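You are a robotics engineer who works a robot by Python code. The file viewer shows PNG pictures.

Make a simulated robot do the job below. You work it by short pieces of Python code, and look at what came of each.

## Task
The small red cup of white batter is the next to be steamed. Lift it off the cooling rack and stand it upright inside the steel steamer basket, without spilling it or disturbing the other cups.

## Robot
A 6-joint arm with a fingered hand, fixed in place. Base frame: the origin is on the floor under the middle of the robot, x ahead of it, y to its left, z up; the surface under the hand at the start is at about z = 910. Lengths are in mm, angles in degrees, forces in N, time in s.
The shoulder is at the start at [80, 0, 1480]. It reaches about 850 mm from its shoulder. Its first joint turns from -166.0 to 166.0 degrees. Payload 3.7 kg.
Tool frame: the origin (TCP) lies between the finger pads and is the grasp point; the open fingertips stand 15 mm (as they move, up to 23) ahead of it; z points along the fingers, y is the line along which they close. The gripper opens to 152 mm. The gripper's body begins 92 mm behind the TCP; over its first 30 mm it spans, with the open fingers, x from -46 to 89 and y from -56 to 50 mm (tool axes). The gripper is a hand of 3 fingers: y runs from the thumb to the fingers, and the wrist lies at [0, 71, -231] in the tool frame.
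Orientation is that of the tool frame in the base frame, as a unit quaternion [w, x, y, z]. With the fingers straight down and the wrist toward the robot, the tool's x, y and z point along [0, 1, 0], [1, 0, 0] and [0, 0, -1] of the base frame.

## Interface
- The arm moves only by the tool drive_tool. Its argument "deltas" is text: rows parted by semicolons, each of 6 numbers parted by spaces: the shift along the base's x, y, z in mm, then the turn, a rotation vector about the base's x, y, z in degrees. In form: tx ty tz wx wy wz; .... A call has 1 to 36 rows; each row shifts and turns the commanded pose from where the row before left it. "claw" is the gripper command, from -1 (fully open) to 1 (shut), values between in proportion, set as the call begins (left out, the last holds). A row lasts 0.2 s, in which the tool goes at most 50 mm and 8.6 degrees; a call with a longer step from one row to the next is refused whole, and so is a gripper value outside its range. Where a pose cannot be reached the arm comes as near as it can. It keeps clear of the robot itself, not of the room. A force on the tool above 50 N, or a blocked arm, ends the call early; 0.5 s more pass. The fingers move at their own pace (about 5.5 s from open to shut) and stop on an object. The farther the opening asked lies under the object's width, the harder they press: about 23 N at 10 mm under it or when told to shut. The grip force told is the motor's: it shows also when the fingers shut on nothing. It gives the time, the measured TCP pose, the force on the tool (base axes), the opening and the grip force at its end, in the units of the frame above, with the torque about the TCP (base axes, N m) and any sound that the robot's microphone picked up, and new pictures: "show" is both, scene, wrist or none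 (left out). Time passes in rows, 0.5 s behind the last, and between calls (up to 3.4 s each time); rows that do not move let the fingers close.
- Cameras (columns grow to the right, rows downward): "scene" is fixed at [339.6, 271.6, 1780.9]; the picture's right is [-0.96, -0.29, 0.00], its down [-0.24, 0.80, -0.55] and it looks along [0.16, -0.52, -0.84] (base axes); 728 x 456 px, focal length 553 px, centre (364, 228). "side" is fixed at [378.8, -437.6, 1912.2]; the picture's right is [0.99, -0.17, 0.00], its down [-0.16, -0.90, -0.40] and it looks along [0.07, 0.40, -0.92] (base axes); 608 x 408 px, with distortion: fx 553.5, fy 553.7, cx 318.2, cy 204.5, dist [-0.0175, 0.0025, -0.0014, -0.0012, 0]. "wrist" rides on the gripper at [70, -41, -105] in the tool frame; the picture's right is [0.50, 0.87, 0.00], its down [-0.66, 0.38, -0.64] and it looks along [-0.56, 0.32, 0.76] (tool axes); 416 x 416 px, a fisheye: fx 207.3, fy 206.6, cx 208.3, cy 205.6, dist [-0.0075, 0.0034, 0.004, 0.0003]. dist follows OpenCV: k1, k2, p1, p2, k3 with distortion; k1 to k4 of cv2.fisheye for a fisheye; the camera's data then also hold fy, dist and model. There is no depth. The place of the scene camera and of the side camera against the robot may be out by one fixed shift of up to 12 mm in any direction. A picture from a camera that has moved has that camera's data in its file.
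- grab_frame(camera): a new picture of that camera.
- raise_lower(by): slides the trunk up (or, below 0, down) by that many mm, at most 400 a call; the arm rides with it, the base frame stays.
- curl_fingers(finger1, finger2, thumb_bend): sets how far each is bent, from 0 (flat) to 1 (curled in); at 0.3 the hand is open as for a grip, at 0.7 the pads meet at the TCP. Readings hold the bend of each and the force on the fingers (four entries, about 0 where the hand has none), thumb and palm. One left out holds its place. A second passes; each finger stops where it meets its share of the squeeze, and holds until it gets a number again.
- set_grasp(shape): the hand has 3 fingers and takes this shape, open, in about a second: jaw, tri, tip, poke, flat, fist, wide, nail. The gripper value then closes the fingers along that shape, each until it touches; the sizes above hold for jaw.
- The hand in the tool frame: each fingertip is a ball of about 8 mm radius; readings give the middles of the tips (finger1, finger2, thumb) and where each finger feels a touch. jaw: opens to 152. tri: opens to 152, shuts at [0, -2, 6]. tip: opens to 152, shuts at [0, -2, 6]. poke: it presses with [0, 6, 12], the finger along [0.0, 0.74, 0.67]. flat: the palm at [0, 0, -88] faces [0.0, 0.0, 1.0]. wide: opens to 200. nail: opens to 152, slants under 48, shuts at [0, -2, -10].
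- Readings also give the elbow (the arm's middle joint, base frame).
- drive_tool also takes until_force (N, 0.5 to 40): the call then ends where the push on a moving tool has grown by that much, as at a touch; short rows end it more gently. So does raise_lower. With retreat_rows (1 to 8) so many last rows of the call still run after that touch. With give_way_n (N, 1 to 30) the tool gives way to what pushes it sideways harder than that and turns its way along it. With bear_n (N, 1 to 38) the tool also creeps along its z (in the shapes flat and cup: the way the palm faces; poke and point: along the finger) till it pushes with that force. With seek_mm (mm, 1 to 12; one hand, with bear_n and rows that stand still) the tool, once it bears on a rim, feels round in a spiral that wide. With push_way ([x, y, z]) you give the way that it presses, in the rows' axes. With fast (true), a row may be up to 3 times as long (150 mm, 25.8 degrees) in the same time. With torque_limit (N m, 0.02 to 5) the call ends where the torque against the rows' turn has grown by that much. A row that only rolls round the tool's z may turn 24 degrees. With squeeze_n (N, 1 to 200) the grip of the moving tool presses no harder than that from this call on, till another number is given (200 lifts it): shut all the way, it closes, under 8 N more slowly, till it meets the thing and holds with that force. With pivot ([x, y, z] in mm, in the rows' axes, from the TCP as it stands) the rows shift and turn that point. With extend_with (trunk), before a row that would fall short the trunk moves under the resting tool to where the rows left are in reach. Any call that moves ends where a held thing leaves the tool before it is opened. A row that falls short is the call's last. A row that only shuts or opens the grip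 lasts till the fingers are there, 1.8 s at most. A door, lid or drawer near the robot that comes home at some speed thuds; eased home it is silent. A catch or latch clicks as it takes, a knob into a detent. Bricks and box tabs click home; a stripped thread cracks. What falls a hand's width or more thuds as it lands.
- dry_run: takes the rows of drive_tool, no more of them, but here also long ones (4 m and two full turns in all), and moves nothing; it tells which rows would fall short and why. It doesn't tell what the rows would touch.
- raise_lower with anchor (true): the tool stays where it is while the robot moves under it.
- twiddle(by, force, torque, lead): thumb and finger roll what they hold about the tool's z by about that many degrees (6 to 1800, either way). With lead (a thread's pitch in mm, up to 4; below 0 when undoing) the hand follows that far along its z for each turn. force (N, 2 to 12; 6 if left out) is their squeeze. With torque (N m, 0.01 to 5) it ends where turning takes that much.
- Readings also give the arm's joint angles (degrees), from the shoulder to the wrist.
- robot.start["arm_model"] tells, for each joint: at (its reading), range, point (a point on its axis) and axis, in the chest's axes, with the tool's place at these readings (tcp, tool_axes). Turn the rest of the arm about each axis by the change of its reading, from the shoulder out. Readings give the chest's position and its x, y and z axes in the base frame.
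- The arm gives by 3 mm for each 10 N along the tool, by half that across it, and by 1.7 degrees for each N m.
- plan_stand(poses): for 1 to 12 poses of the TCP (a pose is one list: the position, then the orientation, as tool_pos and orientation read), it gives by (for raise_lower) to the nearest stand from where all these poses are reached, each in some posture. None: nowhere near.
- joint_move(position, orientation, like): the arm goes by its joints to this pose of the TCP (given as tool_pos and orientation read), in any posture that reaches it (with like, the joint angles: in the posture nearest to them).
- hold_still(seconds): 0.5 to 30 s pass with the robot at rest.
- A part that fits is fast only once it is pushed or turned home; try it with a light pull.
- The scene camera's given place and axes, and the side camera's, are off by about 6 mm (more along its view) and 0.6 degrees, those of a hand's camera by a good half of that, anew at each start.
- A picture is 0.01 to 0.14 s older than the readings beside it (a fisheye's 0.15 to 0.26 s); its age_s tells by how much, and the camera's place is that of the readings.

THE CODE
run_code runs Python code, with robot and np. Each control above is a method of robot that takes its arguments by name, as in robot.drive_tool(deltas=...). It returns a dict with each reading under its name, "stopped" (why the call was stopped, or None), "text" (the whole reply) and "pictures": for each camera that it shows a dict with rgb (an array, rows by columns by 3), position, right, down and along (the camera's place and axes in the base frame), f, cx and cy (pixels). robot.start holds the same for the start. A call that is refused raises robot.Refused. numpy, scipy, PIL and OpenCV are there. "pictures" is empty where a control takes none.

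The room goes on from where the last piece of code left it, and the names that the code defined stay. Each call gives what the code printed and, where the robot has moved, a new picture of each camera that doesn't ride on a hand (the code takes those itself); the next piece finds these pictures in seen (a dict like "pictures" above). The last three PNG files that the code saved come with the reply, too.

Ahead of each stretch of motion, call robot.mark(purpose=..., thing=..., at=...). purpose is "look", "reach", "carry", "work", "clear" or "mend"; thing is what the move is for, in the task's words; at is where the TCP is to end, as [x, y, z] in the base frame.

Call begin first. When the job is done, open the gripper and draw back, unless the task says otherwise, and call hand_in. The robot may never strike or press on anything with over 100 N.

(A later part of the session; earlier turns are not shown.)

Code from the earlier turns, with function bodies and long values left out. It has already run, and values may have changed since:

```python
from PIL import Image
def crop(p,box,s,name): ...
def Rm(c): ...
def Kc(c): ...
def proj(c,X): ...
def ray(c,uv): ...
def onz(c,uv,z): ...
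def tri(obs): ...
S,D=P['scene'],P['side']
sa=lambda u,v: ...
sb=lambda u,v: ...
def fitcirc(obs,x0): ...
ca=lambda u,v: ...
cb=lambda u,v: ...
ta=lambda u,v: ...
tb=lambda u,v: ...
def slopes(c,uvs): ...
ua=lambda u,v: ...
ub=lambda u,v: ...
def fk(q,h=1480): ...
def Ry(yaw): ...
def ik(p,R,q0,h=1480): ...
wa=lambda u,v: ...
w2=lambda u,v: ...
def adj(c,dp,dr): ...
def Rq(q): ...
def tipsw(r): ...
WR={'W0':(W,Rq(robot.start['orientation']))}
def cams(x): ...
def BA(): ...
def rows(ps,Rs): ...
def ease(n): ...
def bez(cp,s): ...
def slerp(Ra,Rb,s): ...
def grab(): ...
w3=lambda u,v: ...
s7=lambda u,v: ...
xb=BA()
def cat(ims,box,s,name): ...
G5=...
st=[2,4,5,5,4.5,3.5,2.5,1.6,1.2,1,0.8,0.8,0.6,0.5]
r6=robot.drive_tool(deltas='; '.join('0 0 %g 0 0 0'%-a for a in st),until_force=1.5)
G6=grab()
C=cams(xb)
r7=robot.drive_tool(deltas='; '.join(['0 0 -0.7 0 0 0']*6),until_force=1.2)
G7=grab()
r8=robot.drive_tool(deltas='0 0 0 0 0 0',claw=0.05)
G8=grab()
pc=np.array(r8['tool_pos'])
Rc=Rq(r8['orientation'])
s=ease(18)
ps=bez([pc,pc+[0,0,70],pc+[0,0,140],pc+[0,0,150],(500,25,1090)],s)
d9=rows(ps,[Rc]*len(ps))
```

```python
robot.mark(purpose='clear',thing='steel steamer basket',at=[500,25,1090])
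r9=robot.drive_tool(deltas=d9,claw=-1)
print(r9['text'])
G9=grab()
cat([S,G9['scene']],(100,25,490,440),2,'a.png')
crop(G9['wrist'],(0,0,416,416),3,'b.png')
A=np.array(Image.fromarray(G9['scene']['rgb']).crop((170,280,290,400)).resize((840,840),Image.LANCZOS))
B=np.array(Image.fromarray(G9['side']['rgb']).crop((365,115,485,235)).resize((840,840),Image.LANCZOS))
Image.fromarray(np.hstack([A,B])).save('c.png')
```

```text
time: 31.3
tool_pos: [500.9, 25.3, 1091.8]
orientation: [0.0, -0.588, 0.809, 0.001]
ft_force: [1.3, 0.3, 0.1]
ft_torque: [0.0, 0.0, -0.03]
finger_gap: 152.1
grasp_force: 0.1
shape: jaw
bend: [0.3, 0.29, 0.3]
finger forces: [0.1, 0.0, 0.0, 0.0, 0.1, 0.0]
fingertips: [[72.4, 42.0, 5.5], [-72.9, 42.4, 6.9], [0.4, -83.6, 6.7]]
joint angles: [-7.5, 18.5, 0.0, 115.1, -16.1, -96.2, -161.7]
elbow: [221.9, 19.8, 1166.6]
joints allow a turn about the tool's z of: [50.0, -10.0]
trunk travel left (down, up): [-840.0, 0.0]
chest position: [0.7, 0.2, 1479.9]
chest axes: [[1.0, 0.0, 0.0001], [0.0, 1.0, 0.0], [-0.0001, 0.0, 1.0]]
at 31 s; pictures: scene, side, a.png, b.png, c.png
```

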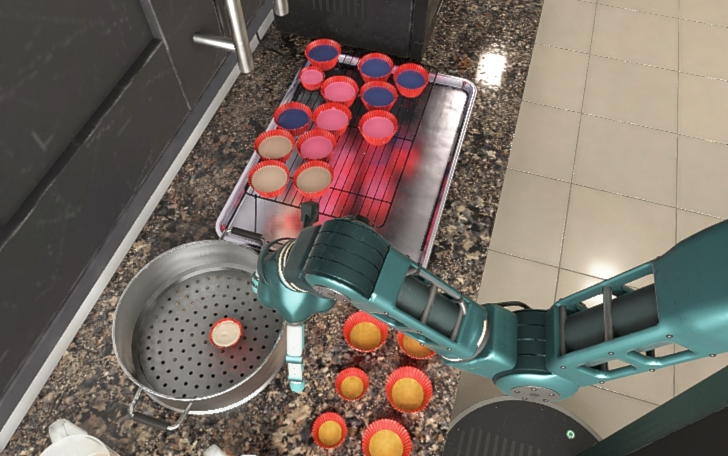

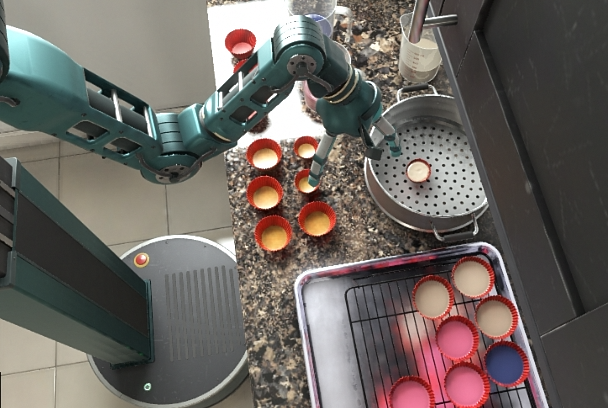

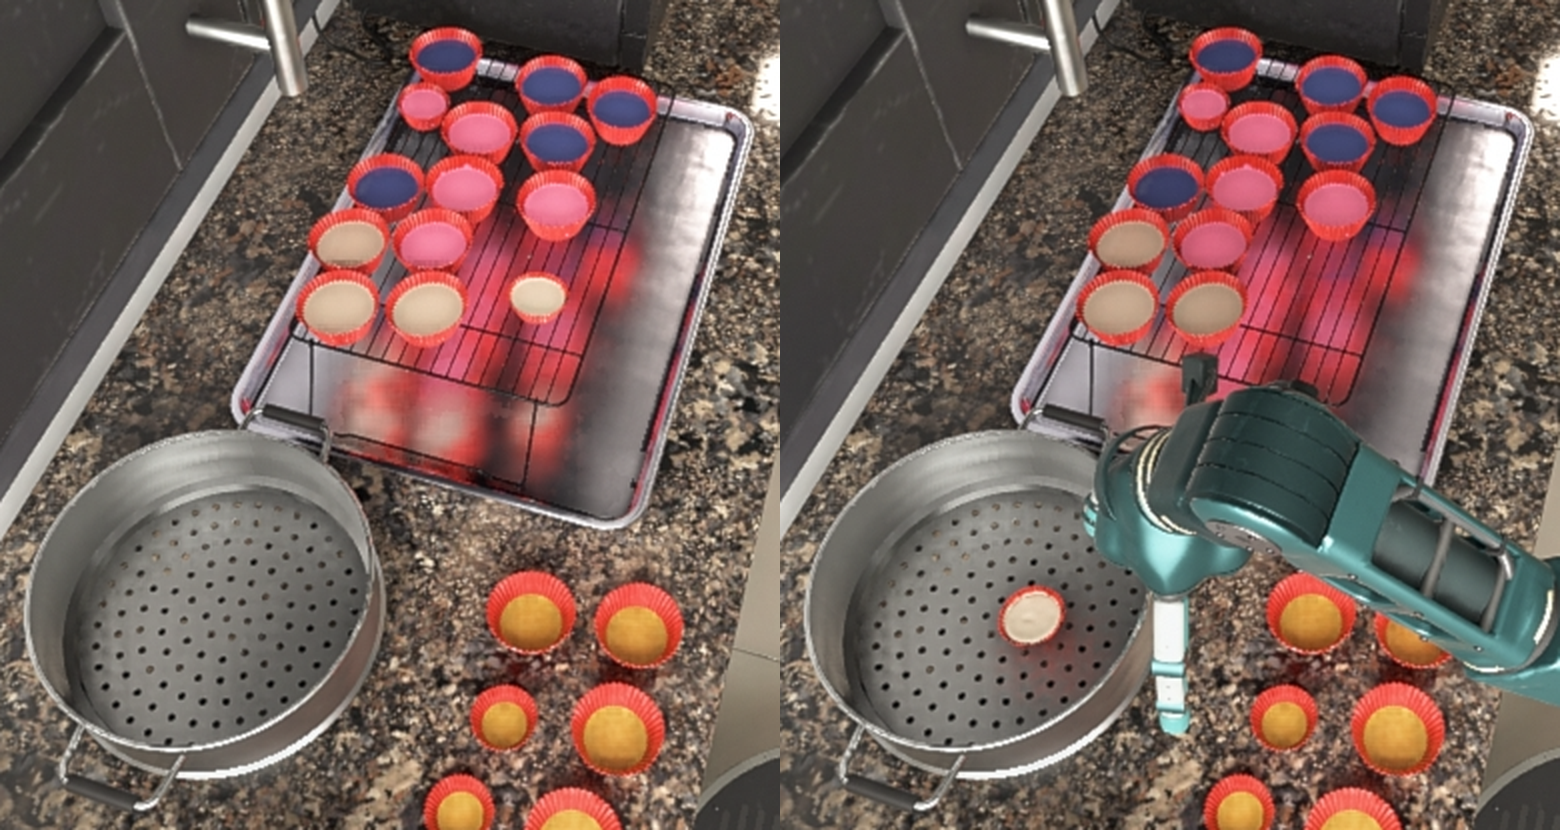

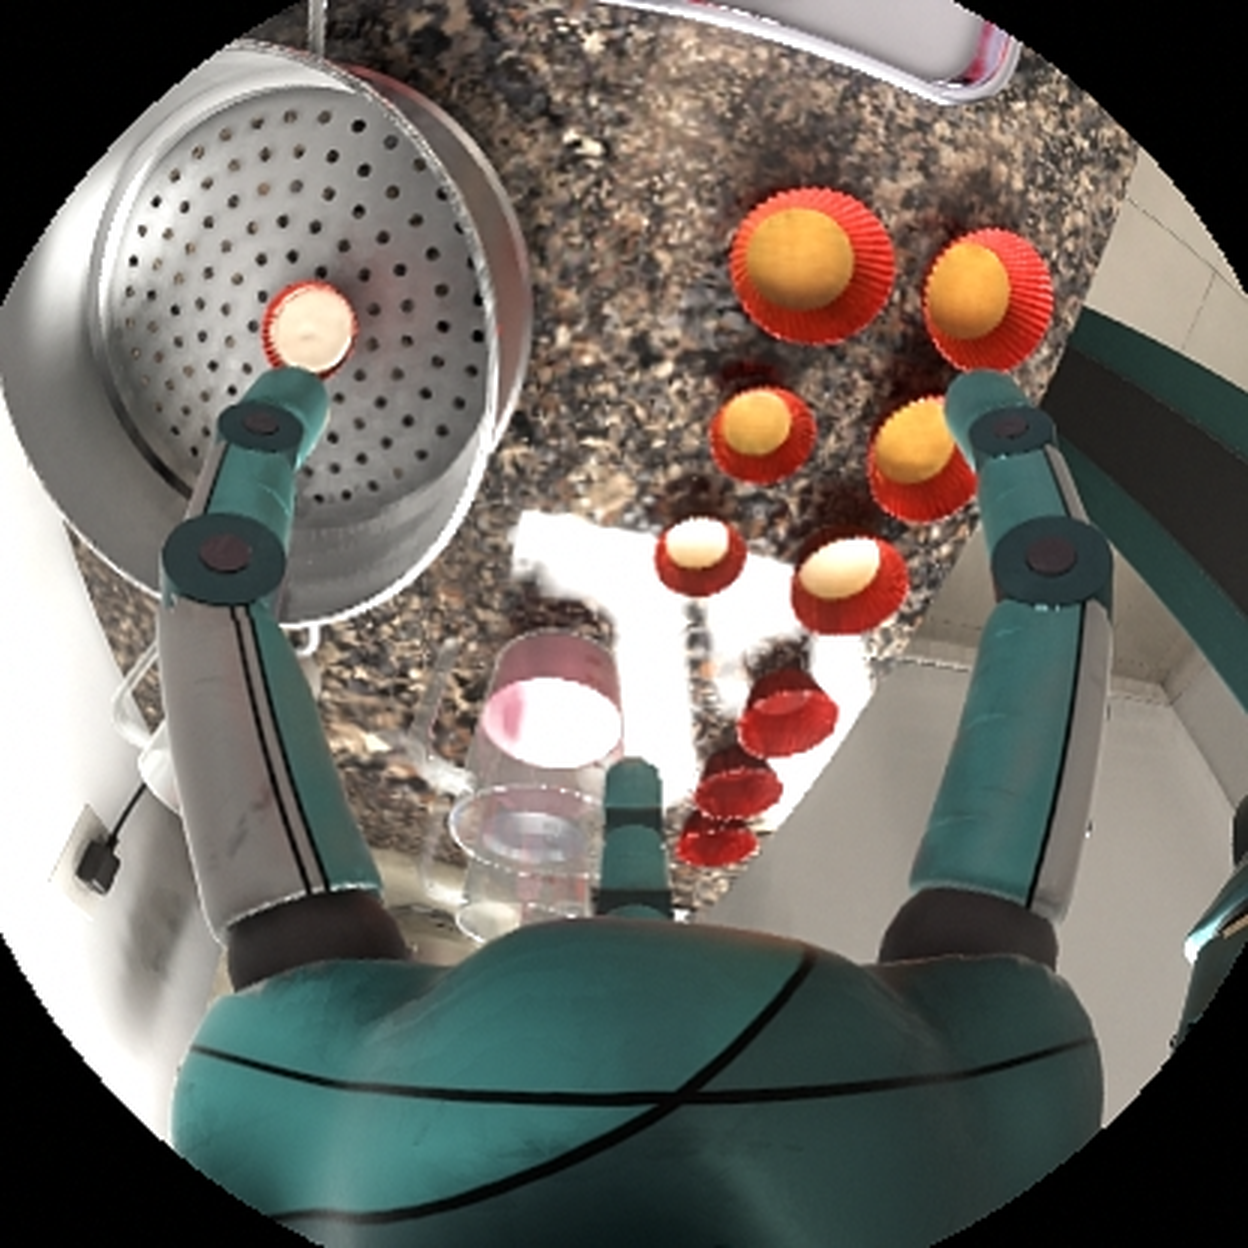

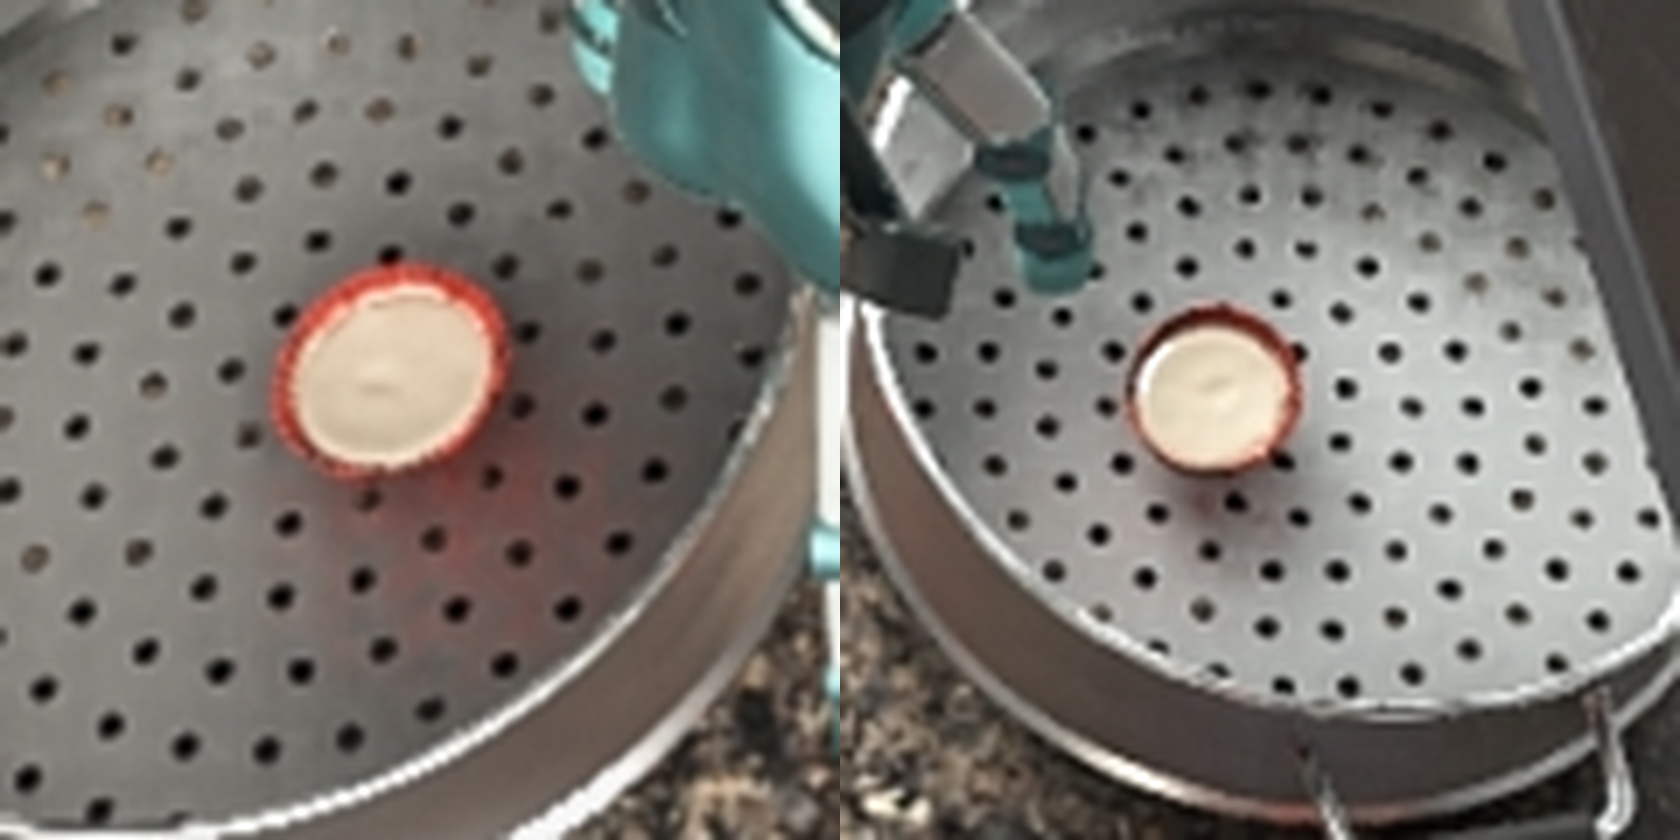

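Request:
hand_in()

```text
Handed in.
```

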